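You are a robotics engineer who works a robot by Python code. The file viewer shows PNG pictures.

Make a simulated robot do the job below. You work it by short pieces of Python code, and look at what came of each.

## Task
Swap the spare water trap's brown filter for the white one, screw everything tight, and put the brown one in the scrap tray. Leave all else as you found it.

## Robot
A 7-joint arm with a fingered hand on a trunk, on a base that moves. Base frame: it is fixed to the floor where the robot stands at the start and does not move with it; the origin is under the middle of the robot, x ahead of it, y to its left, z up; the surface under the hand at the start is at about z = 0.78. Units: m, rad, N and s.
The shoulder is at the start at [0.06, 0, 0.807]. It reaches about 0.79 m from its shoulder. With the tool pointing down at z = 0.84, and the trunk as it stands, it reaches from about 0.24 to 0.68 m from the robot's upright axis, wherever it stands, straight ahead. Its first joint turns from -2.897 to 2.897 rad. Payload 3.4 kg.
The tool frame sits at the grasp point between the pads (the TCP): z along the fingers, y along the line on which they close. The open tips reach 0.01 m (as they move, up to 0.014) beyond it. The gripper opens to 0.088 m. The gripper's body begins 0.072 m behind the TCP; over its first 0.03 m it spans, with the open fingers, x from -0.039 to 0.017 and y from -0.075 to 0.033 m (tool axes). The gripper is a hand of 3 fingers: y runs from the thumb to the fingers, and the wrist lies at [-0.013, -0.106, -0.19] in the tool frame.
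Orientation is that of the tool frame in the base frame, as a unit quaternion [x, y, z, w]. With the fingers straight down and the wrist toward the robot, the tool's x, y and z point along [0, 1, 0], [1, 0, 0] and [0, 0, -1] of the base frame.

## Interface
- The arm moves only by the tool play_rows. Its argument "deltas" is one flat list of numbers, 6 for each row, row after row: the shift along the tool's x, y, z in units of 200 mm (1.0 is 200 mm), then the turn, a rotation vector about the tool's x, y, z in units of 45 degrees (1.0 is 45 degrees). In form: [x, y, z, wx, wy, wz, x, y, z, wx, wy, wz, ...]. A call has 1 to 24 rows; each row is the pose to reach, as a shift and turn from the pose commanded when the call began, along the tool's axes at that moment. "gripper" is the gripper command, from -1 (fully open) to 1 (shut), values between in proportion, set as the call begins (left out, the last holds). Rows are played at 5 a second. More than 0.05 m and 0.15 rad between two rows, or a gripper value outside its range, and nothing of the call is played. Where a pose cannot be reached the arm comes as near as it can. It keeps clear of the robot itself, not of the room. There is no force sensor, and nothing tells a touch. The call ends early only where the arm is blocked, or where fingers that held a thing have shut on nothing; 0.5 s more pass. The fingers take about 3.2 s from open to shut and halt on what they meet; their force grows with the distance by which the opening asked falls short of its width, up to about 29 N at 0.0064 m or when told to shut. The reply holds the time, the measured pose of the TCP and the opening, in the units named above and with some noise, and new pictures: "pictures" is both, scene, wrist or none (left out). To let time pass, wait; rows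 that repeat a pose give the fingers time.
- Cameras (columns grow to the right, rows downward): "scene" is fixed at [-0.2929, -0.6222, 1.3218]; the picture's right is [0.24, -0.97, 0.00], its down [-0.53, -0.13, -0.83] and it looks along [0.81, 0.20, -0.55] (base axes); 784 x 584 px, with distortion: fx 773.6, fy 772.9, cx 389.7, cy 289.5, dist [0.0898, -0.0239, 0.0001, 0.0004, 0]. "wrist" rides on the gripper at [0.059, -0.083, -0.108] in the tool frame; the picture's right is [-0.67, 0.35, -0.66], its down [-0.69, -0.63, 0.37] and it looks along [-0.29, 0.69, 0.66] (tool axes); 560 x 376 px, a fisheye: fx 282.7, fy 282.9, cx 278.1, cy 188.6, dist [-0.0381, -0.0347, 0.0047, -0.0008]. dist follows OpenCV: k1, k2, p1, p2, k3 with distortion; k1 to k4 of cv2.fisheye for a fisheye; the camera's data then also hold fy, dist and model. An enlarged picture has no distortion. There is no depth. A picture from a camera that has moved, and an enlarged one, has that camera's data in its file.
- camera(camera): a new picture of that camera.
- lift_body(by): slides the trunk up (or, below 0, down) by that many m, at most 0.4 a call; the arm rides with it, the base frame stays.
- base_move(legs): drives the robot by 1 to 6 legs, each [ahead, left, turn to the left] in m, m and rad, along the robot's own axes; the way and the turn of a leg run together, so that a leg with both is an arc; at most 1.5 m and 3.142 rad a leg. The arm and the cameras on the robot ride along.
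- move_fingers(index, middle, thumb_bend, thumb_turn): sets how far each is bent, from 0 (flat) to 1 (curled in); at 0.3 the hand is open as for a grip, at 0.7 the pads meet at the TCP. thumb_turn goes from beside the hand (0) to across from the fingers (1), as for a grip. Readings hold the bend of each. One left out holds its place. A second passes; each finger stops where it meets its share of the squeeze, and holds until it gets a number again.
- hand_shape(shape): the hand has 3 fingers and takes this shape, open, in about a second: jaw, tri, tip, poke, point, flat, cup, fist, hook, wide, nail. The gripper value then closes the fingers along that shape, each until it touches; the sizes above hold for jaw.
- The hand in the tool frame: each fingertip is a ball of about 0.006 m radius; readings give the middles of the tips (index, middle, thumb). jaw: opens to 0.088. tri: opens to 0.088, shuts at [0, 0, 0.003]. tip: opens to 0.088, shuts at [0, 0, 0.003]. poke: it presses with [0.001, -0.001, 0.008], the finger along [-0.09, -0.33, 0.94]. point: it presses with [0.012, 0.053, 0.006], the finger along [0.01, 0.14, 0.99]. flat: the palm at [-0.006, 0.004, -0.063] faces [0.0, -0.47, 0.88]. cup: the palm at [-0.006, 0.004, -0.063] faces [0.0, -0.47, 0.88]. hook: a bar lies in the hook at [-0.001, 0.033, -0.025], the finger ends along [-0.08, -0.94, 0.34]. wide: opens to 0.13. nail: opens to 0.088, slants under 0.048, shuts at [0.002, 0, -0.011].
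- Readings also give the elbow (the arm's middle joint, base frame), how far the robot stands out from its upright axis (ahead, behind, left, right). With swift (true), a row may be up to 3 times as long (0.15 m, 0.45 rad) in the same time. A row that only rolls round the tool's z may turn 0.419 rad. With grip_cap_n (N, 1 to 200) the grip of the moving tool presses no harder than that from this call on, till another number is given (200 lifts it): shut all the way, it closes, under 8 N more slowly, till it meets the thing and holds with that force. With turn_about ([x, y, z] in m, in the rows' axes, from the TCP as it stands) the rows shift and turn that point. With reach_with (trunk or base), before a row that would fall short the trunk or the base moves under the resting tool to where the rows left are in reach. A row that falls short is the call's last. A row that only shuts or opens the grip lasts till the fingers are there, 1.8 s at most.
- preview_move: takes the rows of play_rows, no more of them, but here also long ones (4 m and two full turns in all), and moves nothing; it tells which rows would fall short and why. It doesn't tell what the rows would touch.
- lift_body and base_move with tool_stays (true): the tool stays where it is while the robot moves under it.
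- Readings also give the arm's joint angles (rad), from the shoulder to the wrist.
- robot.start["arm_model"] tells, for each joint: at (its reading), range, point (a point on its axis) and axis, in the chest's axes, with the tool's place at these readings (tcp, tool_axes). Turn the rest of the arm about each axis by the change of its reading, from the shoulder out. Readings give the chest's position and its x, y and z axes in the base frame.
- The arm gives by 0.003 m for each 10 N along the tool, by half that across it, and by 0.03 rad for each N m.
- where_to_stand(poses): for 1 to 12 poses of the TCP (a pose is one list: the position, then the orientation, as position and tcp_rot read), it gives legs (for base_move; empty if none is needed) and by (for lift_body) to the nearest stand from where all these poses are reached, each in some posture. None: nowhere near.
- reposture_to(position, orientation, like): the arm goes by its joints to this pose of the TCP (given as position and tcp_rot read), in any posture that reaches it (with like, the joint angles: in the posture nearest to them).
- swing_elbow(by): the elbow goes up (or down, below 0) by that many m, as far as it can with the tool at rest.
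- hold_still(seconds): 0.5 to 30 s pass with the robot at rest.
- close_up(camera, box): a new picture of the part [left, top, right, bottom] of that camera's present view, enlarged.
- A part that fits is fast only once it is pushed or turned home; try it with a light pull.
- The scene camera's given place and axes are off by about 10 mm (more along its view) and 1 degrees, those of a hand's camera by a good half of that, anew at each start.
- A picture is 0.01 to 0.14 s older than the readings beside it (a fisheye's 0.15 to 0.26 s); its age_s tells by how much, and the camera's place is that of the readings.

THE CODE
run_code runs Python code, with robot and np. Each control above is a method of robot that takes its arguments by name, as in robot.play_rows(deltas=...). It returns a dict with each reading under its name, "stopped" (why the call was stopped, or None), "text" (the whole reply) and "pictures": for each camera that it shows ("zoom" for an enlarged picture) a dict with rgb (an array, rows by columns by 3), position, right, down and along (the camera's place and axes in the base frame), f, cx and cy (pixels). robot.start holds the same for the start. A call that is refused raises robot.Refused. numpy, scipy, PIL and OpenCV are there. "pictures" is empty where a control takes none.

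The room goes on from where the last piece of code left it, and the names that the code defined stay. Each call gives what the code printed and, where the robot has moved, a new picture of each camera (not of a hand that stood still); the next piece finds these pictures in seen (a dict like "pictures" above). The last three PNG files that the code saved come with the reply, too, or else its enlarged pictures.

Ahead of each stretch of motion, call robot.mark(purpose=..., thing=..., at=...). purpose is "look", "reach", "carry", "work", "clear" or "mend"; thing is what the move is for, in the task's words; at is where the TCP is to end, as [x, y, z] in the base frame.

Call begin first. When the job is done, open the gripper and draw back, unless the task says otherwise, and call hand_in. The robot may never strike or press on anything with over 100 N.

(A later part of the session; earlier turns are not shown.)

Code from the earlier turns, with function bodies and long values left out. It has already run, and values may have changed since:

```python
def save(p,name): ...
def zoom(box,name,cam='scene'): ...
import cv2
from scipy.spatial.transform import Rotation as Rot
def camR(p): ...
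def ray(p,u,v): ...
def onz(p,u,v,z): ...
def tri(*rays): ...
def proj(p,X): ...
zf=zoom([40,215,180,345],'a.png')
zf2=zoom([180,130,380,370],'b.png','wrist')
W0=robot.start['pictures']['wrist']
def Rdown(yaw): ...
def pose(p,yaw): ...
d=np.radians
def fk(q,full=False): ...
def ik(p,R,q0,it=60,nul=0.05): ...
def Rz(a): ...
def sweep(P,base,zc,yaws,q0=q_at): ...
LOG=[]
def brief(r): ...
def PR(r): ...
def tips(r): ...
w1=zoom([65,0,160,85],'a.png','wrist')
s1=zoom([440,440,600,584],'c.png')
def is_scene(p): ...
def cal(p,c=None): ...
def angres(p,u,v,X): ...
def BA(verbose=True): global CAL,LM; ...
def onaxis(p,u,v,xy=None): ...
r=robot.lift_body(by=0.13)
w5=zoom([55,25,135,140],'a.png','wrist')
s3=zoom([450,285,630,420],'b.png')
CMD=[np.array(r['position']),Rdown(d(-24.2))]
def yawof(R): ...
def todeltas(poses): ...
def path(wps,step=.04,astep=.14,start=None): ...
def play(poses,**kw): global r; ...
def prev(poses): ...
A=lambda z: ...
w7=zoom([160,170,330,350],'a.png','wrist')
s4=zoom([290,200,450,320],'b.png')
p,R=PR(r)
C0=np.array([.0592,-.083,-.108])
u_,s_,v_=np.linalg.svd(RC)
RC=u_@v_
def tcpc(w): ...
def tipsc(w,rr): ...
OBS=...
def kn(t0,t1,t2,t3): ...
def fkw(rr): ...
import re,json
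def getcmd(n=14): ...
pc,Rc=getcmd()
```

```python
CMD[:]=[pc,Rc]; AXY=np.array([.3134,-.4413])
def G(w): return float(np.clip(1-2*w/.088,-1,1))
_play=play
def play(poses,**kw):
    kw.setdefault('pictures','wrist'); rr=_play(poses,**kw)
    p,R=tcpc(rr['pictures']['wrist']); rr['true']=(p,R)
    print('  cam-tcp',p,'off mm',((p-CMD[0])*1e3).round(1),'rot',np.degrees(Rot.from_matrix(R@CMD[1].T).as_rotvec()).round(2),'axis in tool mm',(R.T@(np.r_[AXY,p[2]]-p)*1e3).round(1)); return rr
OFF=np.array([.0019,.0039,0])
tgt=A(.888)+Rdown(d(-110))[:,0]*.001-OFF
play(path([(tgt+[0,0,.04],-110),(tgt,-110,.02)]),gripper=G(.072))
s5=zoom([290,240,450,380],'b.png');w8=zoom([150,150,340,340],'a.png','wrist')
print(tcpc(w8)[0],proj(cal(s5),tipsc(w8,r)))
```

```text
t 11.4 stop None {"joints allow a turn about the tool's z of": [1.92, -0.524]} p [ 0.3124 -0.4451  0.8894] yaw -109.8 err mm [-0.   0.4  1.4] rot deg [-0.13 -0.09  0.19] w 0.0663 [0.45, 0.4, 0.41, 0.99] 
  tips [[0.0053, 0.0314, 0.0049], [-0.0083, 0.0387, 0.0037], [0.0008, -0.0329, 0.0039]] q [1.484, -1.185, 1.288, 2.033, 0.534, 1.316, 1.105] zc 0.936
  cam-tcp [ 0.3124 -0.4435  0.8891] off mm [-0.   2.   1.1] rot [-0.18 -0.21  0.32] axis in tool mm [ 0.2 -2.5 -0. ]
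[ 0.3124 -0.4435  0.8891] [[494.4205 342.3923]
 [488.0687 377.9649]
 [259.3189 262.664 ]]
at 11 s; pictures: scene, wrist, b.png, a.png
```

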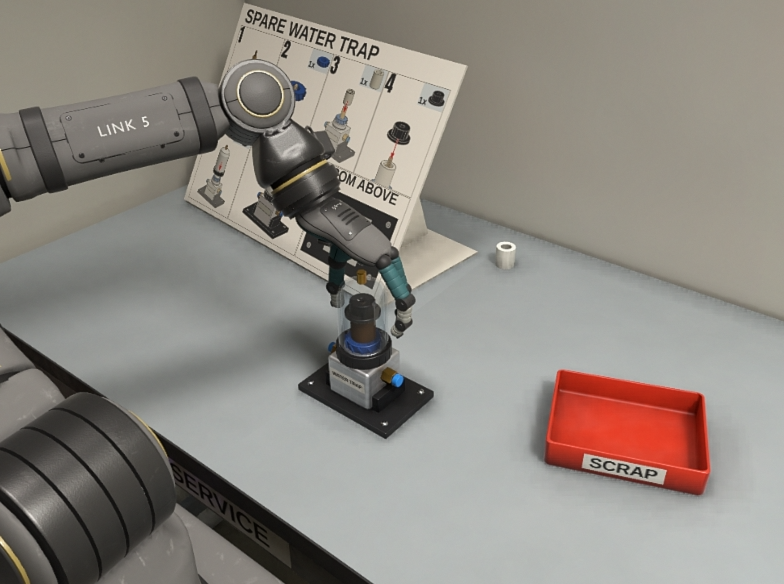

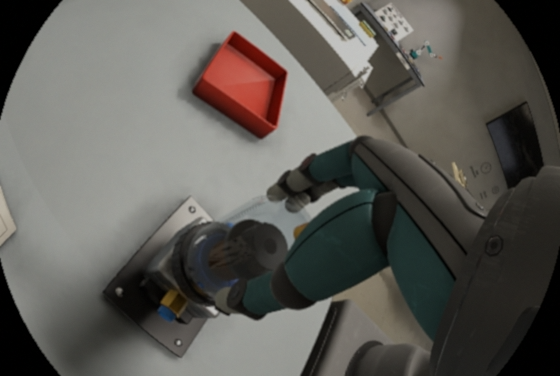

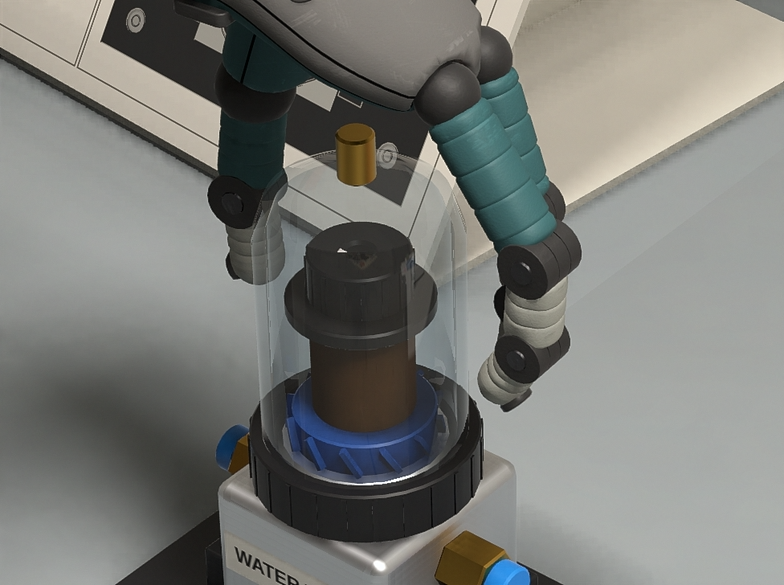

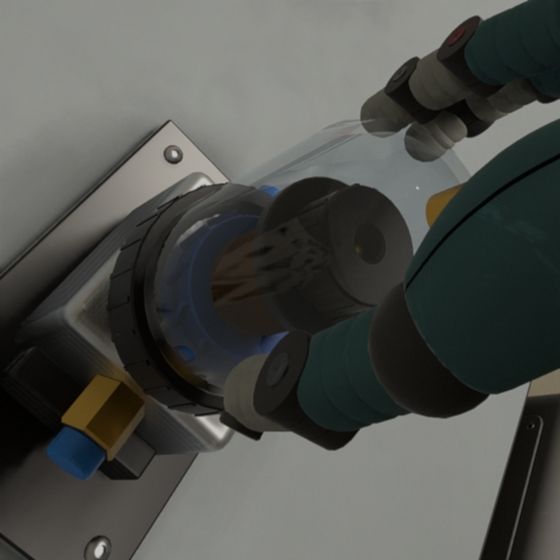

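```python
print({n:proj(cal(w8),LM[n])[0].round(1) for n in ['nut','cBR','sBR','sFL']},w8['f'])
print(proj(cal(w8),tipsc(w8,r)))
OBS+=[('nut',w8,370,244),('cBR',w8,171,121),('sBR',w8,173,154),('sFL',w8,98,549)]
BA()
```

```text
{'nut': array([376.4, 233.2]), 'cBR': array([175.6, 114.2]), 'sBR': array([178.3, 147.6]), 'sFL': array([103.4, 541.5])} 681.5
[[369.0639 132.5919]
 [416.7218 147.2256]
 [264.8071 374.9722]]
[ 0.004  -0.0063  0.0127 -0.0013 -0.007   0.01    0.0053 -0.0038 -0.0021 -0.0104  0.0045 -0.0024] 
 [0.0017 0.0017 0.0016 0.0027 0.0024 0.0023 0.0006 0.0007 0.0007 0.0022 0.0019 0.0009]
[0.5 0.3 0.3 0.5 0.2 0.5 0.6 0.2 0.4 0.5 0.7 0.7 1.4 1.8 0.7 0.6 0.8 0.6 0.3 0.6 0.2 0.4 0.2 0.2 0.2 0.2 0.5 0.5 0.4 0.3 0.5 1.1 0.4 0.5 0.2 0.2 0.
 0.  1.5 1.4 1.3 1.4 0.8 0.6 0.6 0.6 1.9 2.1 1.9 1.3 0.9 0.9 0.1 0.7 0.4 1.2 0.2 0.4 0.7 0.5 0.1 1.5 0.6]
BL [ 0.6671 -0.0574  0.7906] [0.0087 0.0035 0.0048]
TL [ 0.7982 -0.132   1.0444] [0.0069 0.0021 0.0021]
TR [ 0.5891 -0.4901  1.0446] [0.0032 0.0014 0.0016]
cBR [ 0.3246 -0.511   0.7879] [0.0005 0.0004 0.001 ]
cFL [ 0.3036 -0.3701  0.7871] [0.0006 0.0006 0.001 ]
cFR [ 0.2535 -0.4781  0.788 ] [0.0009 0.0005 0.001 ]
capR [ 0.2978 -0.4802  0.8185] [0.0029 0.0007 0.0027]
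foot [ 0.6115 -0.5128  0.7912] [0.0131 0.0011 0.0084]
nub [ 0.3135 -0.4415  0.9318] [0.0008 0.0006 0.0008]
nut [ 0.3138 -0.441   0.8995] [0.0005 0.0004 0.0007]
sBR [ 0.3206 -0.4984  0.7893] [0.0005 0.0004 0.001 ]
sFL [ 0.3081 -0.3823  0.7891] [0.0005 0.0006 0.0009]
sFR [ 0.2649 -0.4738  0.7904] [0.0009 0.0005 0.001 ]
white [ 0.5954 -0.5509  0.813 ] [0.0108 0.0008 0.0068]
at 11 s; pictures: none, as the robot has not moved
```

```python
OBS=OBS[:-4]
import io,contextlib
with contextlib.redirect_stdout(io.StringIO()): BA()
OFF=np.array([.0003,.0008,0])
tgt=A(.888)+Rdown(d(-110))[:,0]*.001-OFF
P=(tgt,Rdown(d(-110)))
play([P]*3,gripper=1)
s5=zoom([290,240,450,380],'b.png');w9=zoom([150,150,340,340],'a.png','wrist')
print(tcpc(w9)[0],proj(cal(s5),tipsc(w9,r)))
print({n:proj(cal(w9),LM[n])[0].round(1) for n in ['nut','cBR','sBR','sFL']},w8['f'])
print(proj(cal(w9),tipsc(w9,r)));print(r['text'])
```

```text
t 12.6 stop None {"joints allow a turn about the tool's z of": [1.92, -0.524]} p [ 0.3146 -0.4446  0.8881] yaw -109.9 err mm [ 0.6 -2.2  0.1] rot deg [-0.25 -0.07  0.08] w 0.0566 [0.51, 0.51, 0.37, 0.98] 
  tips [[0.0051, 0.0275, 0.003], [-0.0092, 0.0268, 0.004], [-0.0002, -0.0429, 0.0026]] q [1.485, -1.187, 1.293, 2.025, 0.534, 1.319, 1.112] zc 0.9359
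  cam-tcp [ 0.3156 -0.4435  0.8891] off mm [ 1.5 -1.1  1.1] rot [-0.15 -0.16  0.2 ] axis in tool mm [-2.8 -1.4 -0. ]
[ 0.315  -0.4438  0.8891] [[483.5391 324.7206]
 [446.186  357.8234]
 [227.9016 241.4698]]
{'nut': array([386. , 238.7]), 'cBR': array([181.3, 117.6]), 'sBR': array([184.2, 150.9]), 'sFL': array([112.7, 543.5])} 681.5
[[368.8575 141.1126]
 [403.5029 181.9888]
 [246.4118 429.101 ]]
clock: 12.6
position: [0.3146, -0.4446, 0.8881]
tcp_rot: [0.985, -0.173, 0.001, 0.002]
width: 0.0566
shape: jaw
bend: [0.51, 0.51, 0.37, 0.98]
fingertips: [[0.0051, 0.0275, 0.003], [-0.0092, 0.0268, 0.004], [-0.0002, -0.0429, 0.0026]]
joint angles: [1.485, -1.187, 1.293, 2.025, 0.534, 1.319, 1.112]
elbow: [0.1169, -0.1254, 1.0404]
joints allow a turn about the tool's z of: [1.92, -0.524]
trunk travel left (down, up): [-0.41, 0.18]
robot x, y, heading: [-0.0497, -0.315, -0.422]
stands out: [0.454, 0.267, 0.314, 0.277]
chest position: [-0.0506, -0.3133, 0.9359]
chest axes: [[0.9113, -0.4116, 0.0005], [0.4116, 0.9113, -0.0008], [-0.0001, 0.001, 1.0]]
at 13 s; pictures: scene, wrist, b.png, a.png
```

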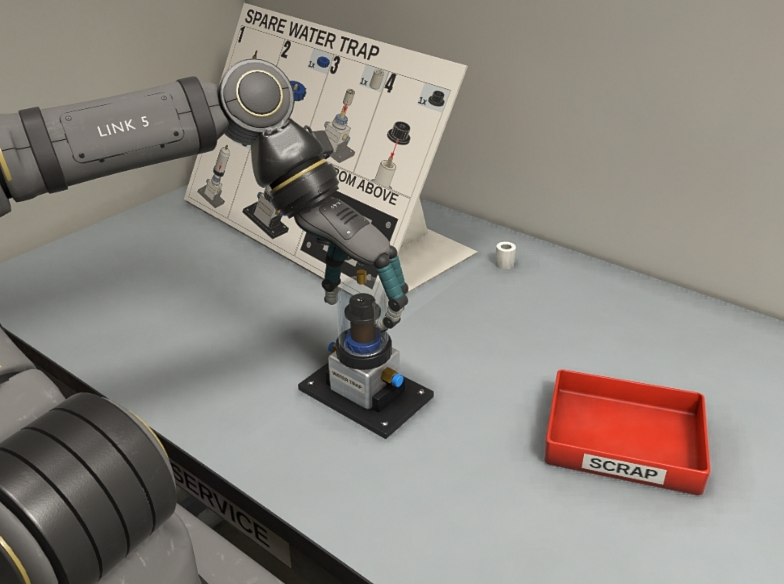

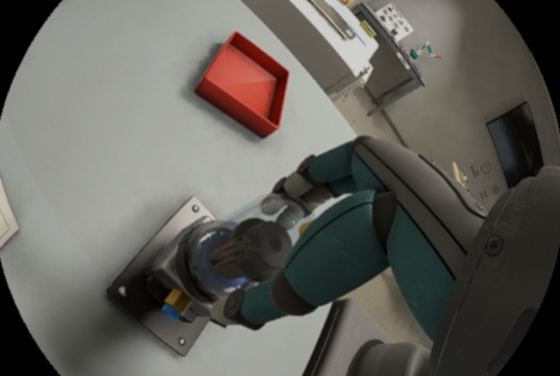

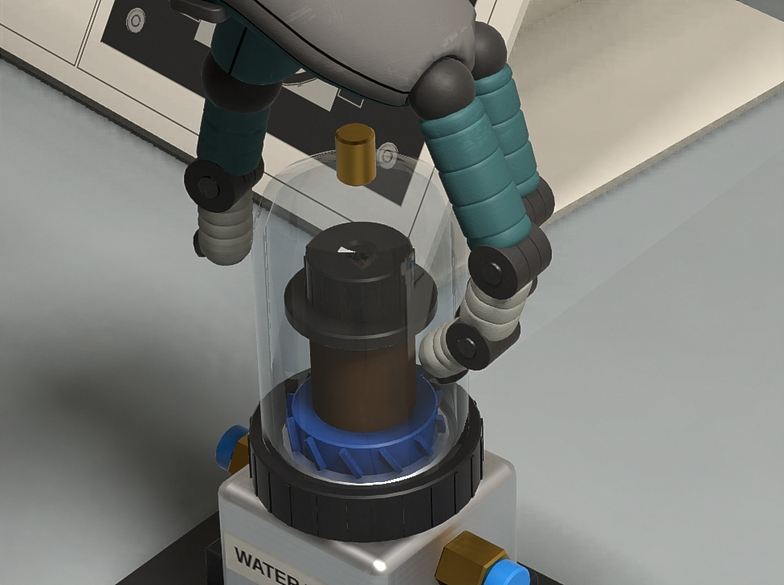

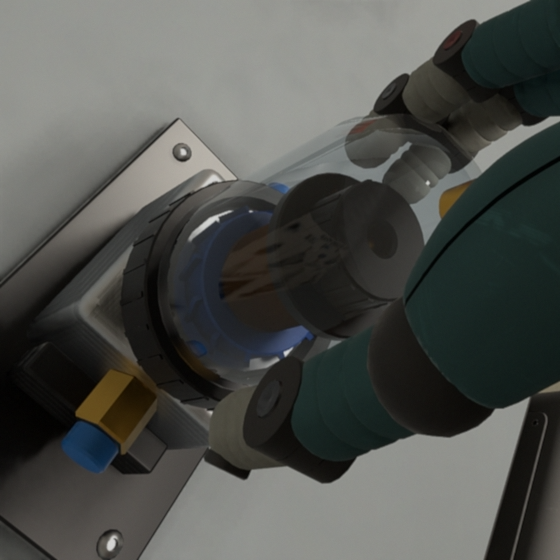

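```python
r=robot.hold_still(seconds=1.0); brief(r); LOG.append(r)
s5=zoom([290,240,450,380],'b.png');w9=zoom([150,150,340,340],'a.png','wrist')
print(tcpc(w9)[0],proj(cal(s5),tipsc(w9,r)))
print({n:proj(cal(w9),LM[n])[0].round(1) for n in ['nut','cBR','sBR','sFL']},w8['f'])
print(proj(cal(w9),tipsc(w9,r)))
```

```text
{'stopped': None, 'clock': 13.9, 'position': [0.3144, -0.4449, 0.8876], 'tcp_rot': [0.985, -0.171, 0.002, 0.003], 'width': 0.0482, 'bend': [0.53, 0.53, 0.44, 1.0], 'fingertips': [[0.0035, 0.0244, 0.0031], [-0.0095, 0.0247, 0.0034], [-0.0015, -0.0309, 0.0044]], 'joint angles': [1.484, -1.189, 1.293, 2.028, 0.534, 1.318, 1.11], 'elbow': [0.1153, -0.1245, 1.0446], 'chest position': [-0.0504, -0.3137, 0.9358], 'robot x, y, heading': [-0.0497, -0.315, -0.422]}
[ 0.3152 -0.4452  0.8873] [[474.9234 330.6559]
 [444.4751 359.9399]
 [270.8156 272.5609]]
{'nut': array([391.6, 243.4]), 'cBR': array([183.2, 119.7]), 'sBR': array([186.1, 153.4]), 'sFL': array([112.9, 550.8])} 681.5
[[368.4265 154.1838]
 [403.1793 188.0924]
 [276.9479 372.4887]]
at 14 s; pictures: scene, wrist, b.png, a.png
```

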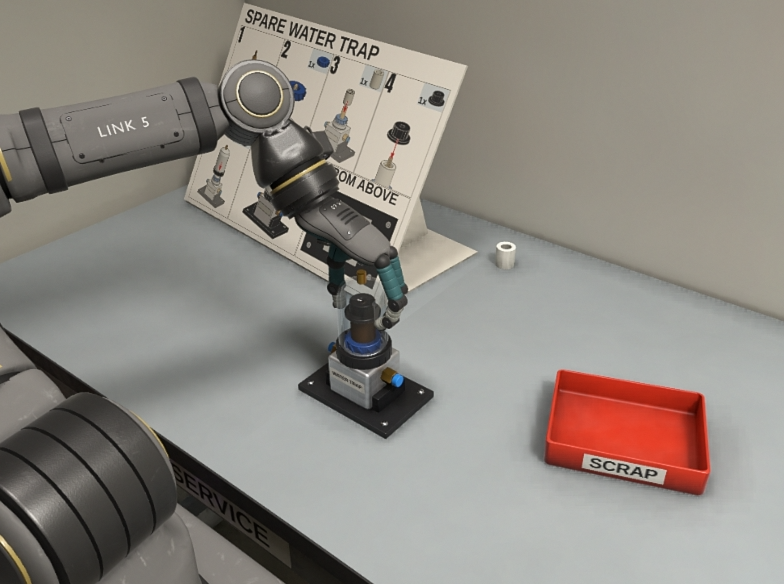

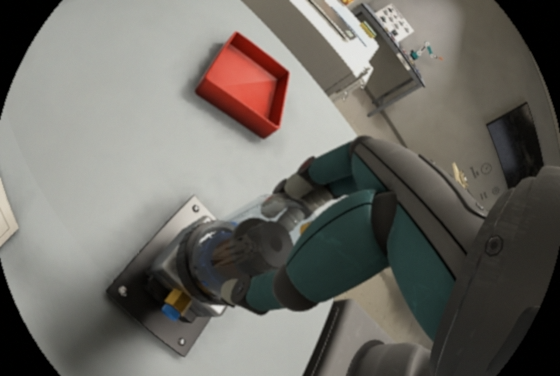

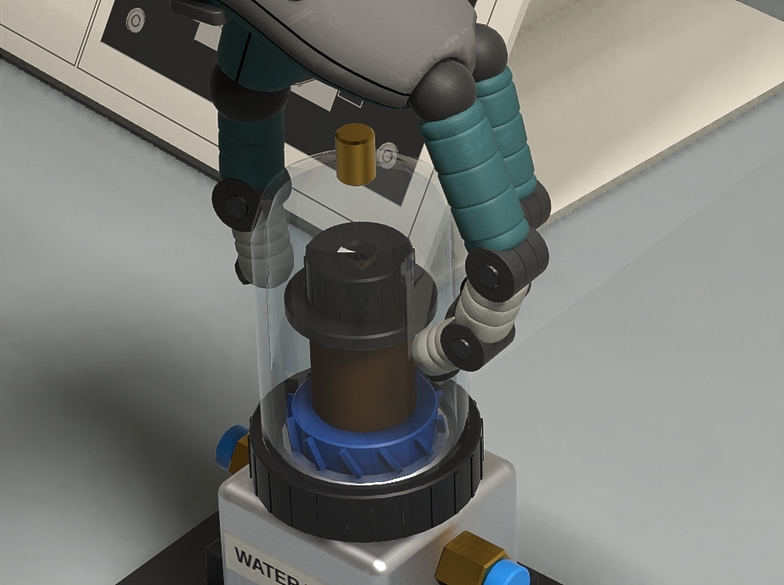

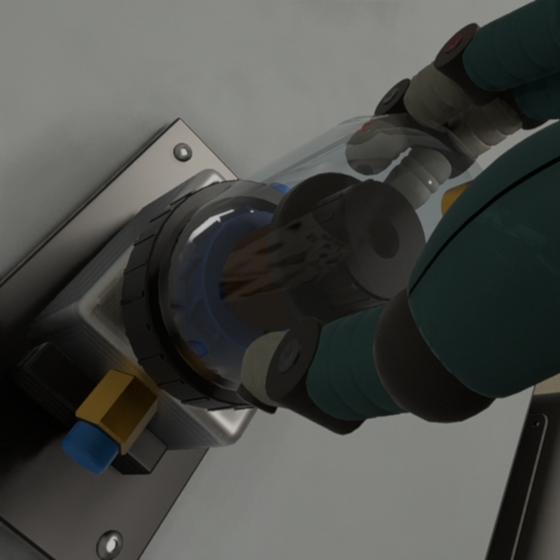

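```python
BOX=[298,268,428,378]
ref0=zoom(BOX,'a.png')
def about(yaw,z,c,xy=None):
    R=Rdown(d(yaw)); xy=AXY if xy is None else xy; return (np.r_[xy,z]-R@np.r_[c[0],c[1],0],R)
def arc(y0,y1,z0,z1,c,st=8.3):
    n=int(np.ceil(abs(y1-y0)/st)); return [about(y0+(y1-y0)*i/n,z0+(z1-z0)*i/n,c) for i in range(1,n+1)]
c=np.array([-.0024,-.0025])
robot.mark(purpose='work',thing="unscrew the water trap's bowl",at=list(map(float,A(.889))))
play(arc(-110,-58,.888,.8883,c))
ref1=zoom(BOX,'b.png');w10=zoom([150,150,340,340],'c.png','wrist')
```

```text
t 16.6 stop None {"joints allow a turn about the tool's z of": [2.793, -3.491]} p [ 0.3175 -0.4437  0.8878] yaw -58.1 err mm [ 0.7 -1.6 -0.5] rot deg [-0.41 -0.24 -0.06] w 0.047 [0.55, 0.54, 0.45, 1.0] 
  tips [[0.0048, 0.0224, 0.0029], [-0.0097, 0.024, 0.0025], [-0.0027, -0.0315, 0.0028]] q [0.653, -0.471, 0.843, 2.36, -0.18, 0.641, 0.927] zc 0.9358
  cam-tcp [ 0.3175 -0.4416  0.8876] off mm [ 0.7  0.5 -0.7] rot [-0.13 -0.15  0.  ] axis in tool mm [-3.3 -2.4 -0. ]
at 17 s; pictures: scene, wrist, a.png, b.png, c.png
```

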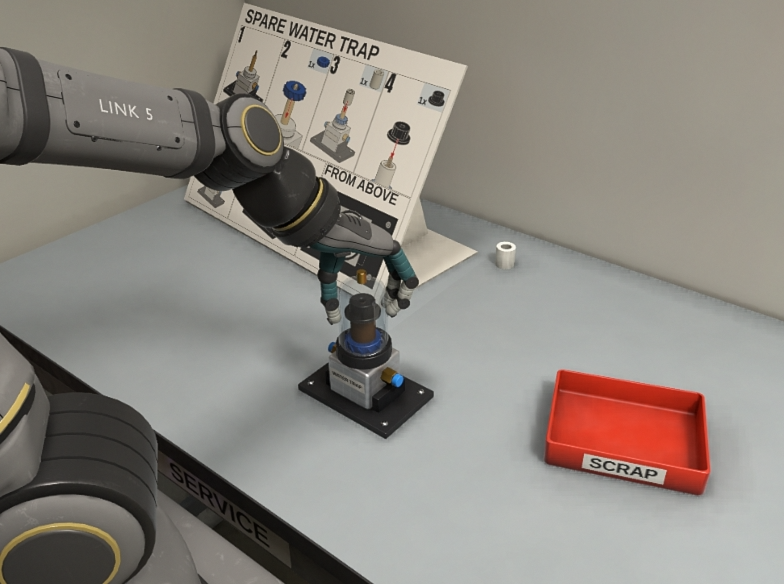

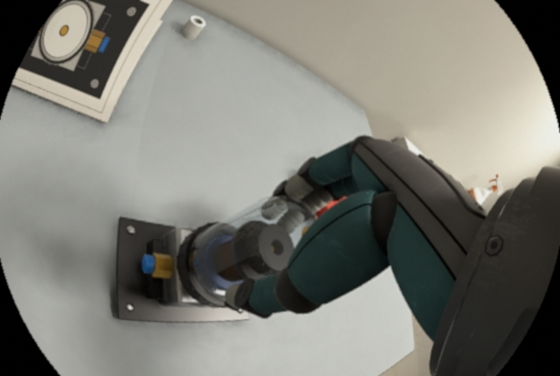

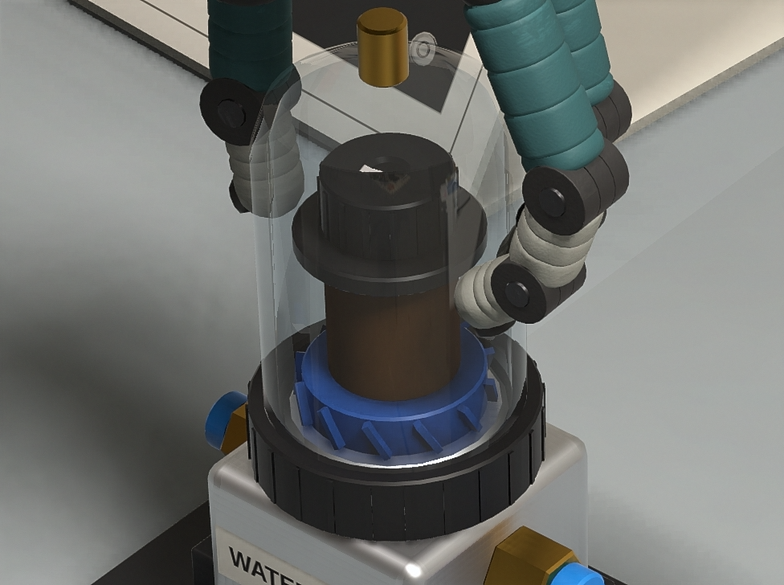

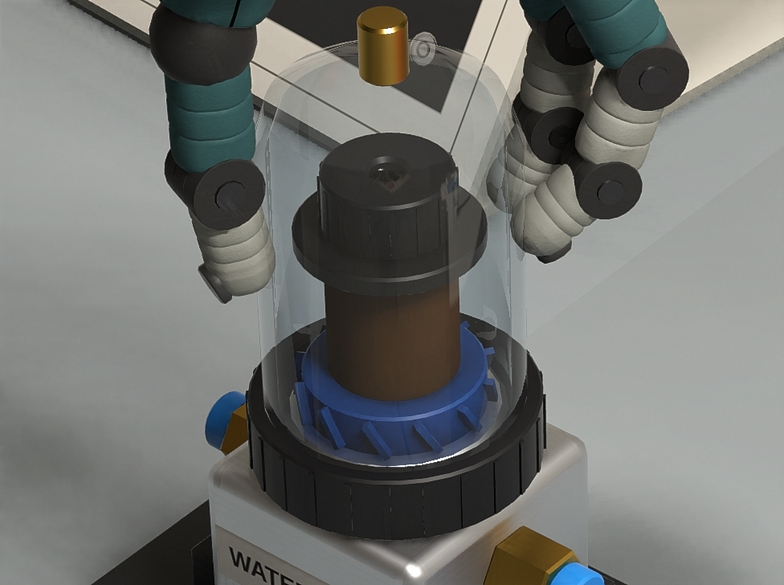

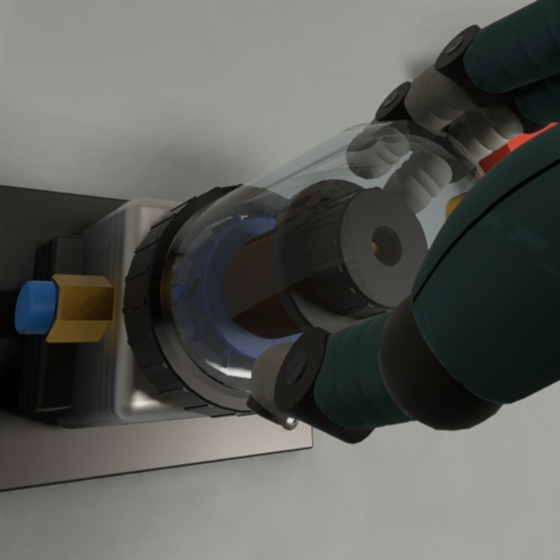

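```python
def shift(a,b,box,rng=60):
    x0,y0,x1,y1=box
    def feat(z):
        im=cv2.GaussianBlur(np.asarray(z['rgb']).astype(np.float32),(0,0),1); return im
    A_=feat(a)[y0:y1,x0:x1]; Bm=cv2.copyMakeBorder(feat(b),rng,rng,rng,rng,cv2.BORDER_REPLICATE)[y0:y1+2*rng,x0:x1+2*rng]
    m=cv2.matchTemplate(Bm,A_,cv2.TM_CCOEFF_NORMED); j,i=np.unravel_index(m.argmax(),m.shape)
    sp=lambda l,c_,r_:(l-r_)/(2*(l-2*c_+r_))
    try: return round(float(i-rng+sp(*m[j,i-1:i+2])),2),round(float(j-rng+sp(*m[j-1:j+2,i])),2),round(float(m.max()),2)
    except: return i-rng,j-rng,m.max()
print(shift(ref0,ref1,(360,60,408,95)),shift(ref0,ref1,(300,510,470,550)),(proj(cal(ref0),A(.923))-proj(cal(ref0),A(.922))),(proj(cal(ref0),A(.838)-[.029,.007,0])-proj(cal(ref0),A(.837)-[.029,.007,0])))
w11=robot.close_up(camera='wrist',box=[165,0,225,55])['pictures']['zoom'];save(w11,'a.png')
c=np.array([-.003,-.003])
play(arc(-58,70,.8883,.8895,c))
ref2=zoom(BOX,'b.png');w12=zoom([150,150,340,340],'c.png','wrist')
print(shift(ref0,ref2,(360,60,408,95)),shift(ref0,ref2,(300,510,470,550)))
```

```text
(0.48, -0.85, 0.93) (-0.16, -0.25, 0.98) [[-0.1604 -4.7084]] [[-0.1509 -4.2286]]
t 20.2 stop None {"joints allow a turn about the tool's z of": [5.061, -1.396]} p [ 0.3136 -0.4365  0.8887] yaw 70.3 err mm [ 2.   1.  -0.8] rot deg [ 0.3  -0.29  0.3 ] w 0.0436 [0.55, 0.55, 0.47, 1.0] 
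  tips [[0.0063, 0.0221, 0.0032], [-0.01, 0.0221, 0.0029], [0.0002, -0.0321, 0.0031]] q [-0.508, 0.127, -0.745, 1.958, 0.714, 1.391, -2.136] zc 0.9363
  cam-tcp [ 0.3135 -0.4359  0.8898] off mm [1.9 1.6 0.3] rot [ 0.22 -0.17  0.38] axis in tool mm [-1.7 -5.1 -0. ]
(-1.01, -3.88, 0.93) (-0.78, -0.12, 0.99)
at 20 s; pictures: scene, wrist, a.png, b.png, c.png
```

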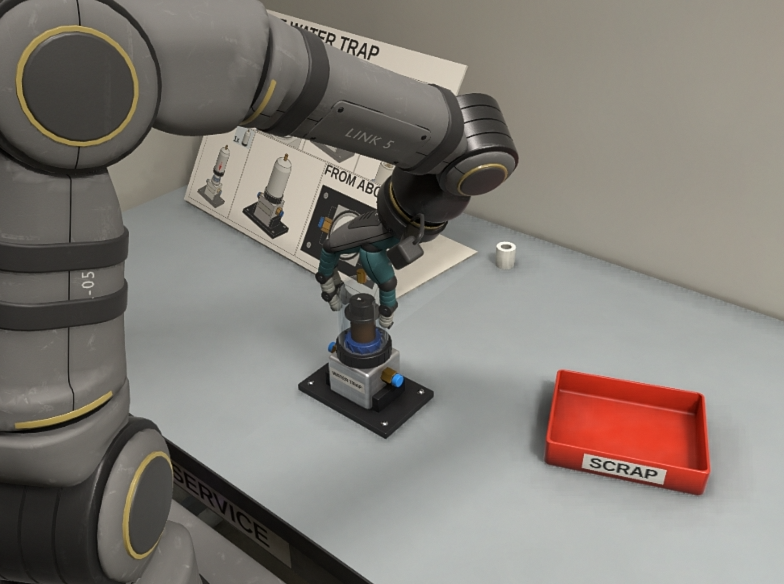

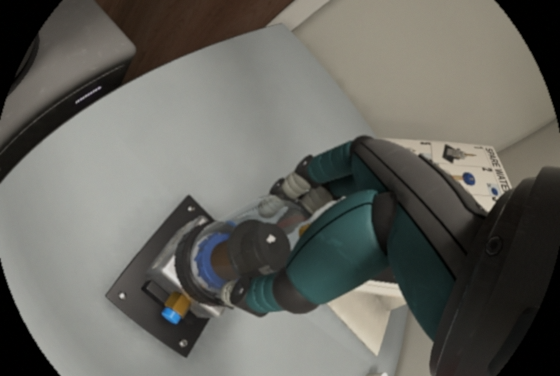

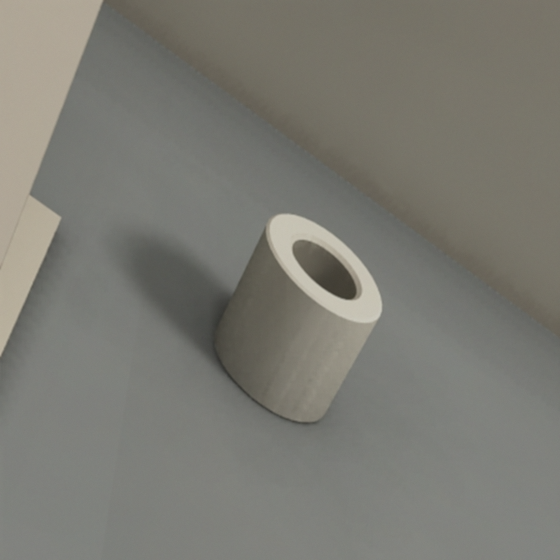

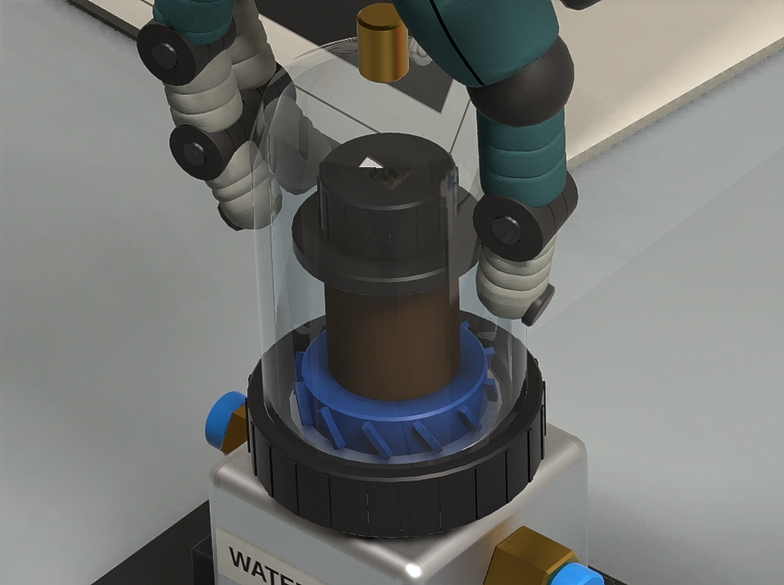

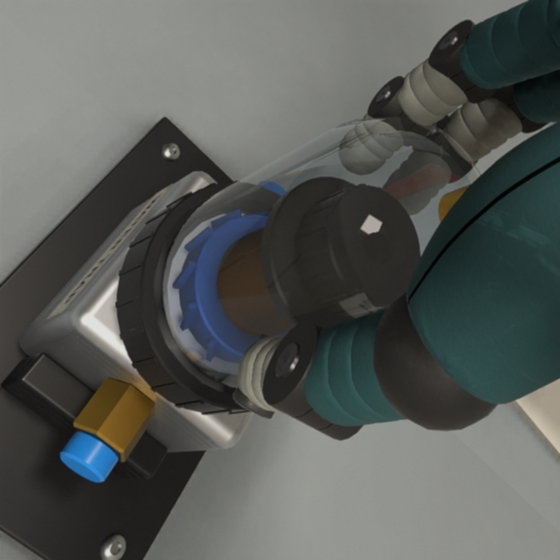

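```python
OBS+=[('white',w11,326,268),('foot',w11,62,217)]
with contextlib.redirect_stdout(io.StringIO()): BA()
print(LM['white'],LM['foot'])
def swingback(y1,z,c,w):
    y0=yawof(CMD[1]); p1,R1=about(y1,z,c); s=np.sign(y1-y0); ya=y0+s*8
    n=int(np.ceil(abs(y1-ya)/22.))
    return play([tuple(CMD)]+[(p1,Rdown(d(ya+(y1-ya)*i/n))) for i in range(n+1)],gripper=G(w))
c=np.array([-.002,-.003])
swingback(-95,.888,c,.076)
play([tuple(CMD)],gripper=1)
```

```text
[ 0.6165 -0.5514  0.8008] [ 0.6388 -0.5117  0.7746]
t 24.0 stop None {"joints allow a turn about the tool's z of": [2.269, -4.189]} p [ 0.3161 -0.4442  0.8893] yaw -94.9 err mm [1.  0.3 1.3] rot deg [-0.11  0.    0.07] w 0.0757 [0.36, 0.35, 0.36, 0.98] 
  tips [[0.0048, 0.0441, 0.0028], [-0.01, 0.0449, 0.0036], [0.0009, -0.0445, 0.0022]] q [1.079, -0.377, 1.344, 2.129, -0.316, 1.065, 1.641] zc 0.9364
  cam-tcp [ 0.3156 -0.4428  0.8894] off mm [0.5 1.7 1.4] rot [ 0.02 -0.14  0.09] axis in tool mm [-2.3 -1.3 -0. ]
t 26.2 stop None {"joints allow a turn about the tool's z of": [2.269, -4.189]} p [ 0.3166 -0.4439  0.8891] yaw -94.9 err mm [1.5 0.6 1.1] rot deg [-0.11  0.    0.07] w 0.0353 [0.53, 0.52, 0.55, 1.0] 
  tips [[0.005, 0.0251, 0.003], [-0.009, 0.0255, 0.0045], [-0.0005, -0.0288, 0.0029]] q [1.08, -0.379, 1.347, 2.129, -0.316, 1.065, 1.642] zc 0.9364
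  cam-tcp [ 0.3161 -0.4426  0.8893] off mm [1.  1.9 1.3] rot [-0.02 -0.16  0.1 ] axis in tool mm [-2.8 -1.  -0. ]
at 26 s; pictures: scene, wrist
```

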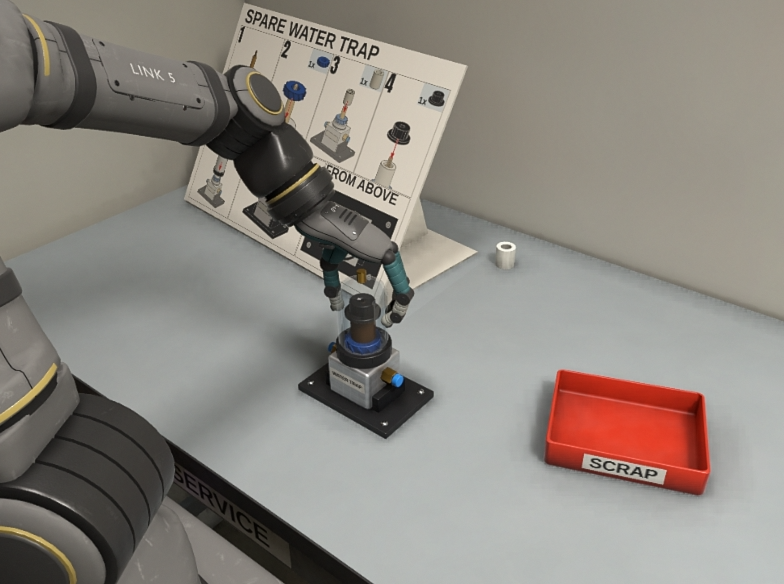

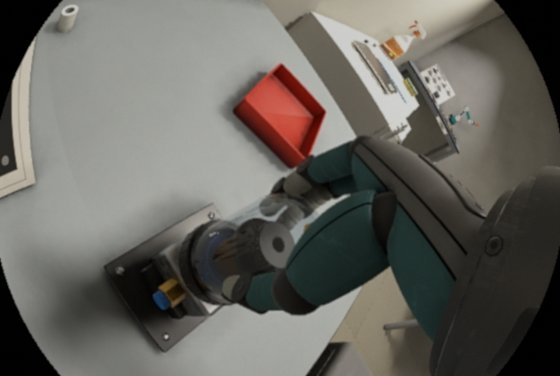

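```python
OBS=OBS[:-2]
w13=zoom([40,0,95,50],'a.png','wrist')
w14=zoom([90,190,310,360],'c.png','wrist')
ps=arc(-95,105,.888,.8915,c,st=8.34); prev(ps)
play(ps)
ref2=zoom(BOX,'b.png')
print(shift(ref0,ref2,(360,60,408,95)))
```

```text
would fall short: row 22, 23, 24 (row 22: joint 6, 7 at its end (1 is at the shoulder); short by 0.001 m and 0.82 rad; another posture of the arm reaches the last pose; with reach_with the robot looks for a place from which the rows are in reach)
fingertips at the last pose, as now bent (base frame): [[0.3, -0.416, 0.889], [0.313, -0.412, 0.888], [0.319, -0.467, 0.889]]
t 31.4 stop None {"joints allow a turn about the tool's z of": [5.585, -0.698]} p [ 0.3104 -0.4398  0.8887] yaw 104.9 err mm [-0.3 -0.9 -2.8] rot deg [-0.08 -0.24 -0.05] w 0.0341 [0.53, 0.52, 0.55, 1.0] 
  tips [[0.0067, 0.0238, 0.0034], [-0.0087, 0.0249, 0.0044], [0.0004, -0.0299, 0.0024]] q [-0.524, 0.347, -0.738, 1.728, 0.602, 1.709, -2.594] zc 0.9364
  cam-tcp [ 0.311  -0.4408  0.8896] off mm [ 0.3 -1.9 -1.9] rot [-0.18 -0.21  0.12] axis in tool mm [-2.2 -1.1  0. ]
(47.84, -52.74, 0.83)
at 31 s; pictures: scene, wrist, a.png, c.png, b.png
```

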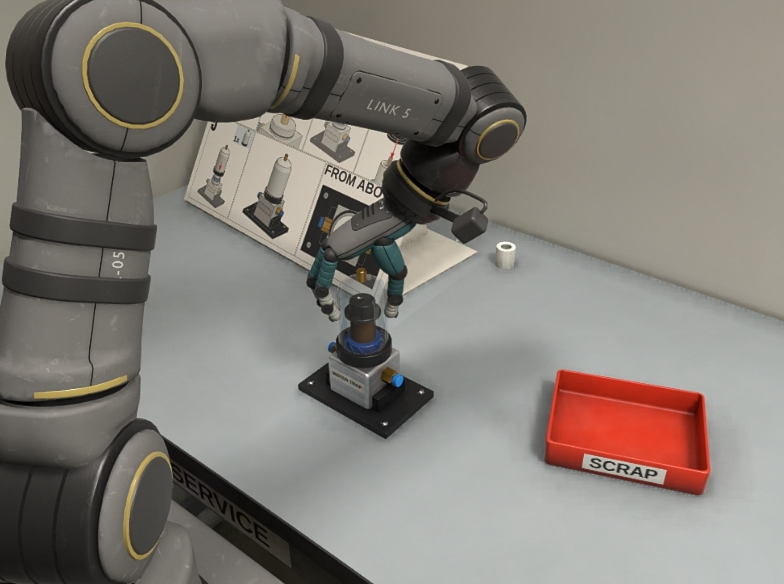

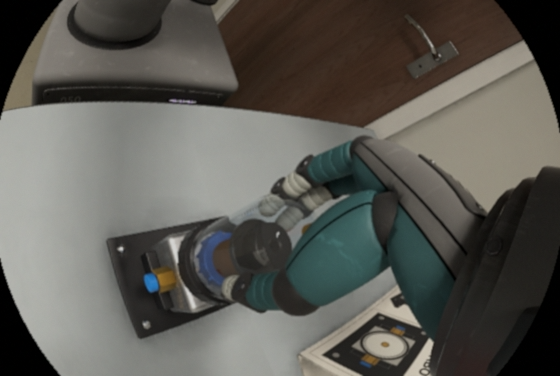

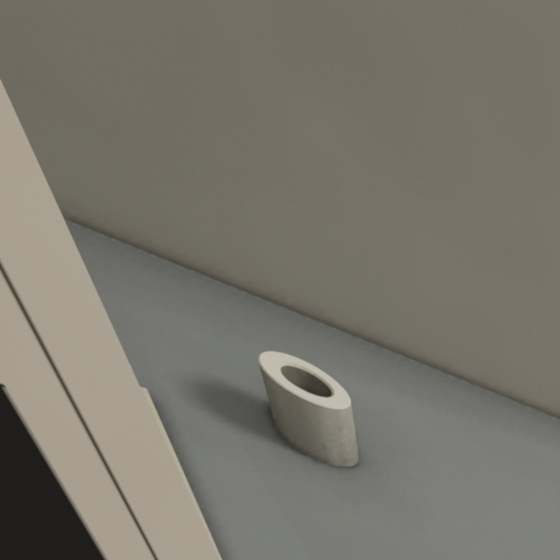

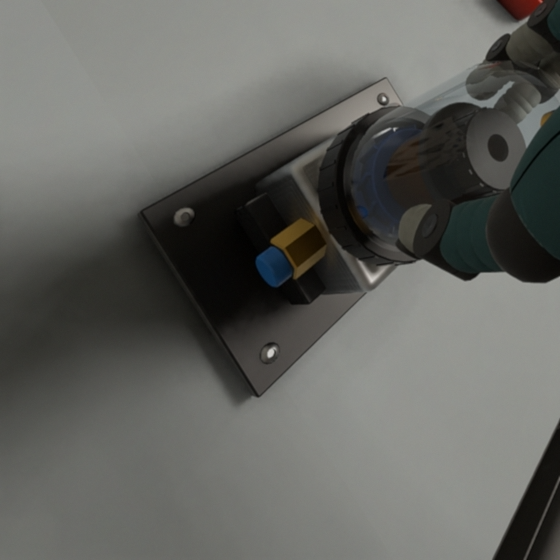

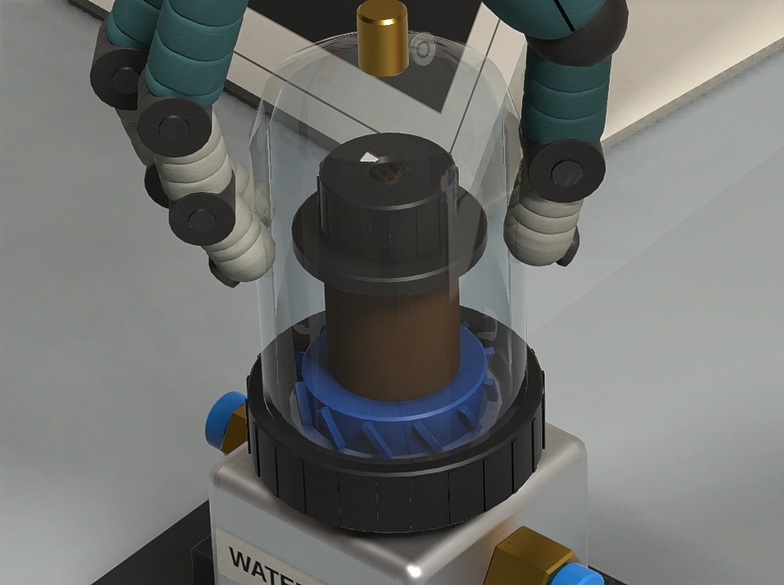

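```python
def nub(z):
    im=np.asarray(z['rgb']).astype(float); m=((im[...,0]-im[...,2])>0.45*im[...,0])&(im[...,0]>45); m[125:]=0; m[:,:330]=0; m[:,440:]=0
    xs=np.where(m.sum(0)>10)[0]; xc=xs.mean(); bot=np.mean([np.where(m[:,x])[0].max() for x in range(int(xc)-12,int(xc)+13)]); return xc,bot
n0=nub(ref0)
def rise(z):
    x,b_=nub(z); print('bowl dx px %.1f rise mm %.2f'%(x-n0[0],(n0[1]-b_)/4.71)); return (n0[1]-b_)/4.71
rise(ref1);rise(ref2)
def ok(ps):
    t=robot.preview_move(deltas=todeltas(ps))['text']
    if t.startswith('every'): return ps
    k=int(re.search(r'row (\d+)',t).group(1)); print('preview:',t[:200]); return ps[:k-1]
c=np.array([-.002,-.002])
swingback(-105,.888,c,.072)
play([tuple(CMD)],gripper=1)
play(ok(arc(-105,85,.888,.8915,c,st=8.34)))
ref2=zoom(BOX,'b.png');rise(ref2)
```

```text
bowl dx px 1.0 rise mm 0.26
bowl dx px 0.5 rise mm 2.14
t 35.4 stop None {"joints allow a turn about the tool's z of": [2.094, -4.189]} p [ 0.3152 -0.4433  0.8875] yaw -105.2 err mm [ 0.4  0.4 -0.5] rot deg [-0.24 -0.08 -0.17] w 0.0734 [0.37, 0.37, 0.37, 0.98] 
  tips [[0.0058, 0.0421, 0.004], [-0.0095, 0.0418, 0.0043], [0.0, -0.043, 0.0028]] q [1.257, -0.262, 1.567, 2.056, -0.407, 1.211, 1.878] zc 0.9364
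  cam-tcp [ 0.3152 -0.4432  0.8879] off mm [ 0.4  0.5 -0.1] rot [-0.15 -0.18 -0.08] axis in tool mm [-2.2 -1.4 -0. ]
t 37.8 stop None {"joints allow a turn about the tool's z of": [2.094, -4.189]} p [ 0.3153 -0.4436  0.8874] yaw -104.9 err mm [ 0.5  0.1 -0.6] rot deg [-0.13 -0.1   0.07] w 0.0351 [0.53, 0.52, 0.55, 1.0] 
  tips [[0.006, 0.0246, 0.003], [-0.0096, 0.0254, 0.0041], [0.0013, -0.0287, 0.0028]] q [1.253, -0.262, 1.562, 2.058, -0.407, 1.21, 1.873] zc 0.9364
  cam-tcp [ 0.3163 -0.4435  0.8872] off mm [ 1.5  0.3 -0.8] rot [-0.   -0.1   0.09] axis in tool mm [-3.4 -1.4 -0. ]
preview: would fall short: row 22, 23 (row 22: joint 6, 7 at its end (1 is at the shoulder); short by 0.001 m and 1.012 rad; another posture of the arm reaches the last pose; with reach_with the robot looks fo
t 42.5 stop None {"joints allow a turn about the tool's z of": [2.967, -1.222]} p [ 0.3127 -0.4392  0.8896] yaw 68.3 err mm [ 0.4 -0.5 -1.6] rot deg [ 0.07 -0.25 -0.15] w 0.034 [0.53, 0.52, 0.55, 0.99] 
  tips [[0.0045, 0.0252, 0.002], [-0.0088, 0.0246, 0.0037], [0.0008, -0.0298, 0.0031]] q [-0.707, 0.141, -0.965, 1.97, 0.745, 1.391, -2.138] zc 0.9363
  cam-tcp [ 0.3122 -0.4396  0.8887] off mm [-0.  -0.9 -2.5] rot [ 0.07 -0.17 -0.09] axis in tool mm [-1.7 -1.1  0. ]
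bowl dx px 0.0 rise mm 3.06
at 43 s; pictures: scene, wrist, b.png
```

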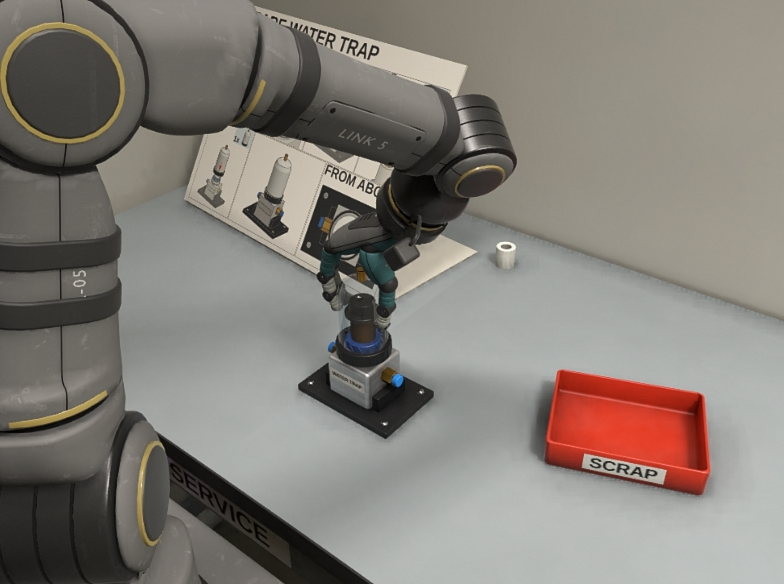

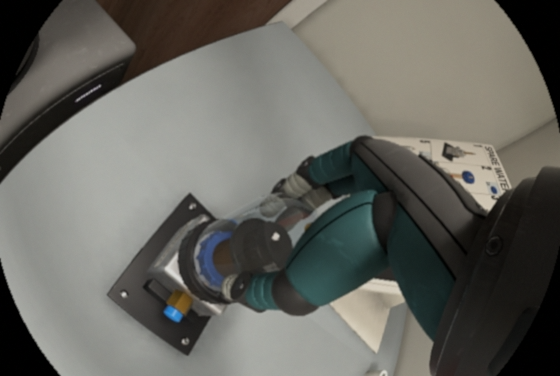

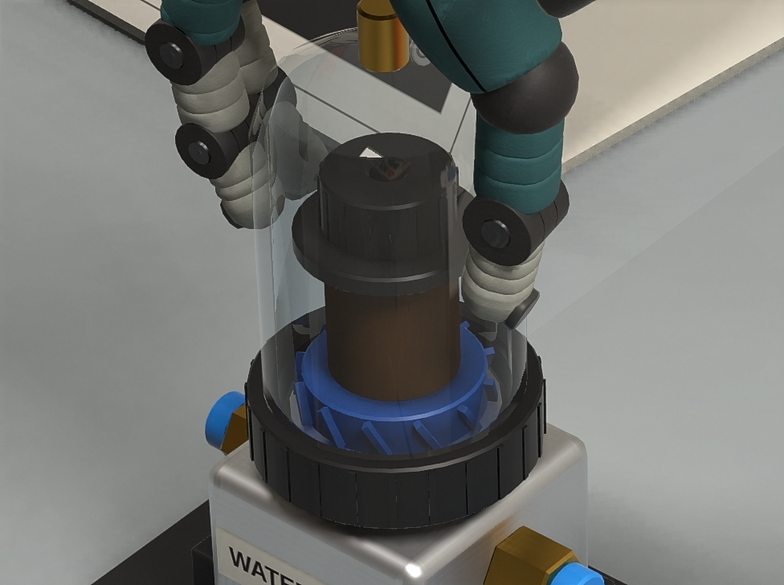

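```python
def todeltas(poses):
    p0,R0=CMD; out=[]; last=np.zeros(3)
    for p,R in poses:
        rv=Rot.from_matrix(R0.T@R).as_rotvec(); a=np.linalg.norm(rv)
        if a>1:
            alt=rv/a*(a-2*np.pi)
            if np.linalg.norm(alt-last)<np.linalg.norm(rv-last): rv=alt
        last=rv; out+=list(R0.T@(p-p0)/.2)+list(rv/(np.pi/4))
    return [float(x) for x in out]
BOX2=[298,258,428,368]
swingback(-105,.888,c,.072)
play([tuple(CMD)],gripper=1)
play(ok(arc(-105,95,.888,.892,c,st=8.34)))
ref2=zoom(BOX,'b.png');rise(ref2)
```

```text
t 46.9 stop None {"joints allow a turn about the tool's z of": [1.047, -4.189]} p [ 0.3145 -0.4442  0.8879] yaw -104.8 err mm [-0.3 -0.5 -0.1] rot deg [-0.03 -0.23  0.18] w 0.0714 [0.37, 0.37, 0.38, 0.98] 
  tips [[0.0049, 0.0417, 0.0037], [-0.0096, 0.0421, 0.0029], [-0.0002, -0.0428, 0.0028]] q [0.986, 0.047, 1.433, 2.065, -0.682, 1.34, 2.11] zc 0.9357
  cam-tcp [ 0.3149 -0.443   0.8883] off mm [0.1 0.8 0.3] rot [ 0.01 -0.29  0.26] axis in tool mm [-1.9 -1.2 -0. ]
t 49.0 stop None {"joints allow a turn about the tool's z of": [1.047, -4.189]} p [ 0.3146 -0.4437  0.889 ] yaw -104.7 err mm [-0.2  0.   1. ] rot deg [-0.03 -0.23  0.3 ] w 0.0359 [0.53, 0.52, 0.55, 1.0] 
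  tips [[0.004, 0.026, 0.0032], [-0.0087, 0.0252, 0.0037], [0.0006, -0.0292, 0.0023]] q [0.986, 0.047, 1.433, 2.063, -0.682, 1.34, 2.108] zc 0.9357
  cam-tcp [ 0.3154 -0.443   0.8884] off mm [0.6 0.8 0.4] rot [ 0.06 -0.31  0.32] axis in tool mm [-2.4 -1.1 -0. ]
t 54.3 stop None {"joints allow a turn about the tool's z of": [4.538, -0.698]} p [ 0.3112 -0.4389  0.8922] yaw 95.0 err mm [-0.   0.6  0.2] rot deg [0.11 0.12 0.04] w 0.0345 [0.53, 0.52, 0.55, 1.0] 
  tips [[0.0051, 0.0244, 0.0037], [-0.0098, 0.0265, 0.0044], [-0.0004, -0.0295, 0.0018]] q [-0.648, 0.349, -0.916, 1.777, 0.7, 1.681, -2.506] zc 0.9354
  cam-tcp [ 0.3124 -0.4397  0.8907] off mm [ 1.1 -0.2 -1.3] rot [0.04 0.09 0.07] axis in tool mm [-0.9 -1.7 -0. ]
bowl dx px -3.0 rise mm 8.25
at 54 s; pictures: scene, wrist, b.png
```

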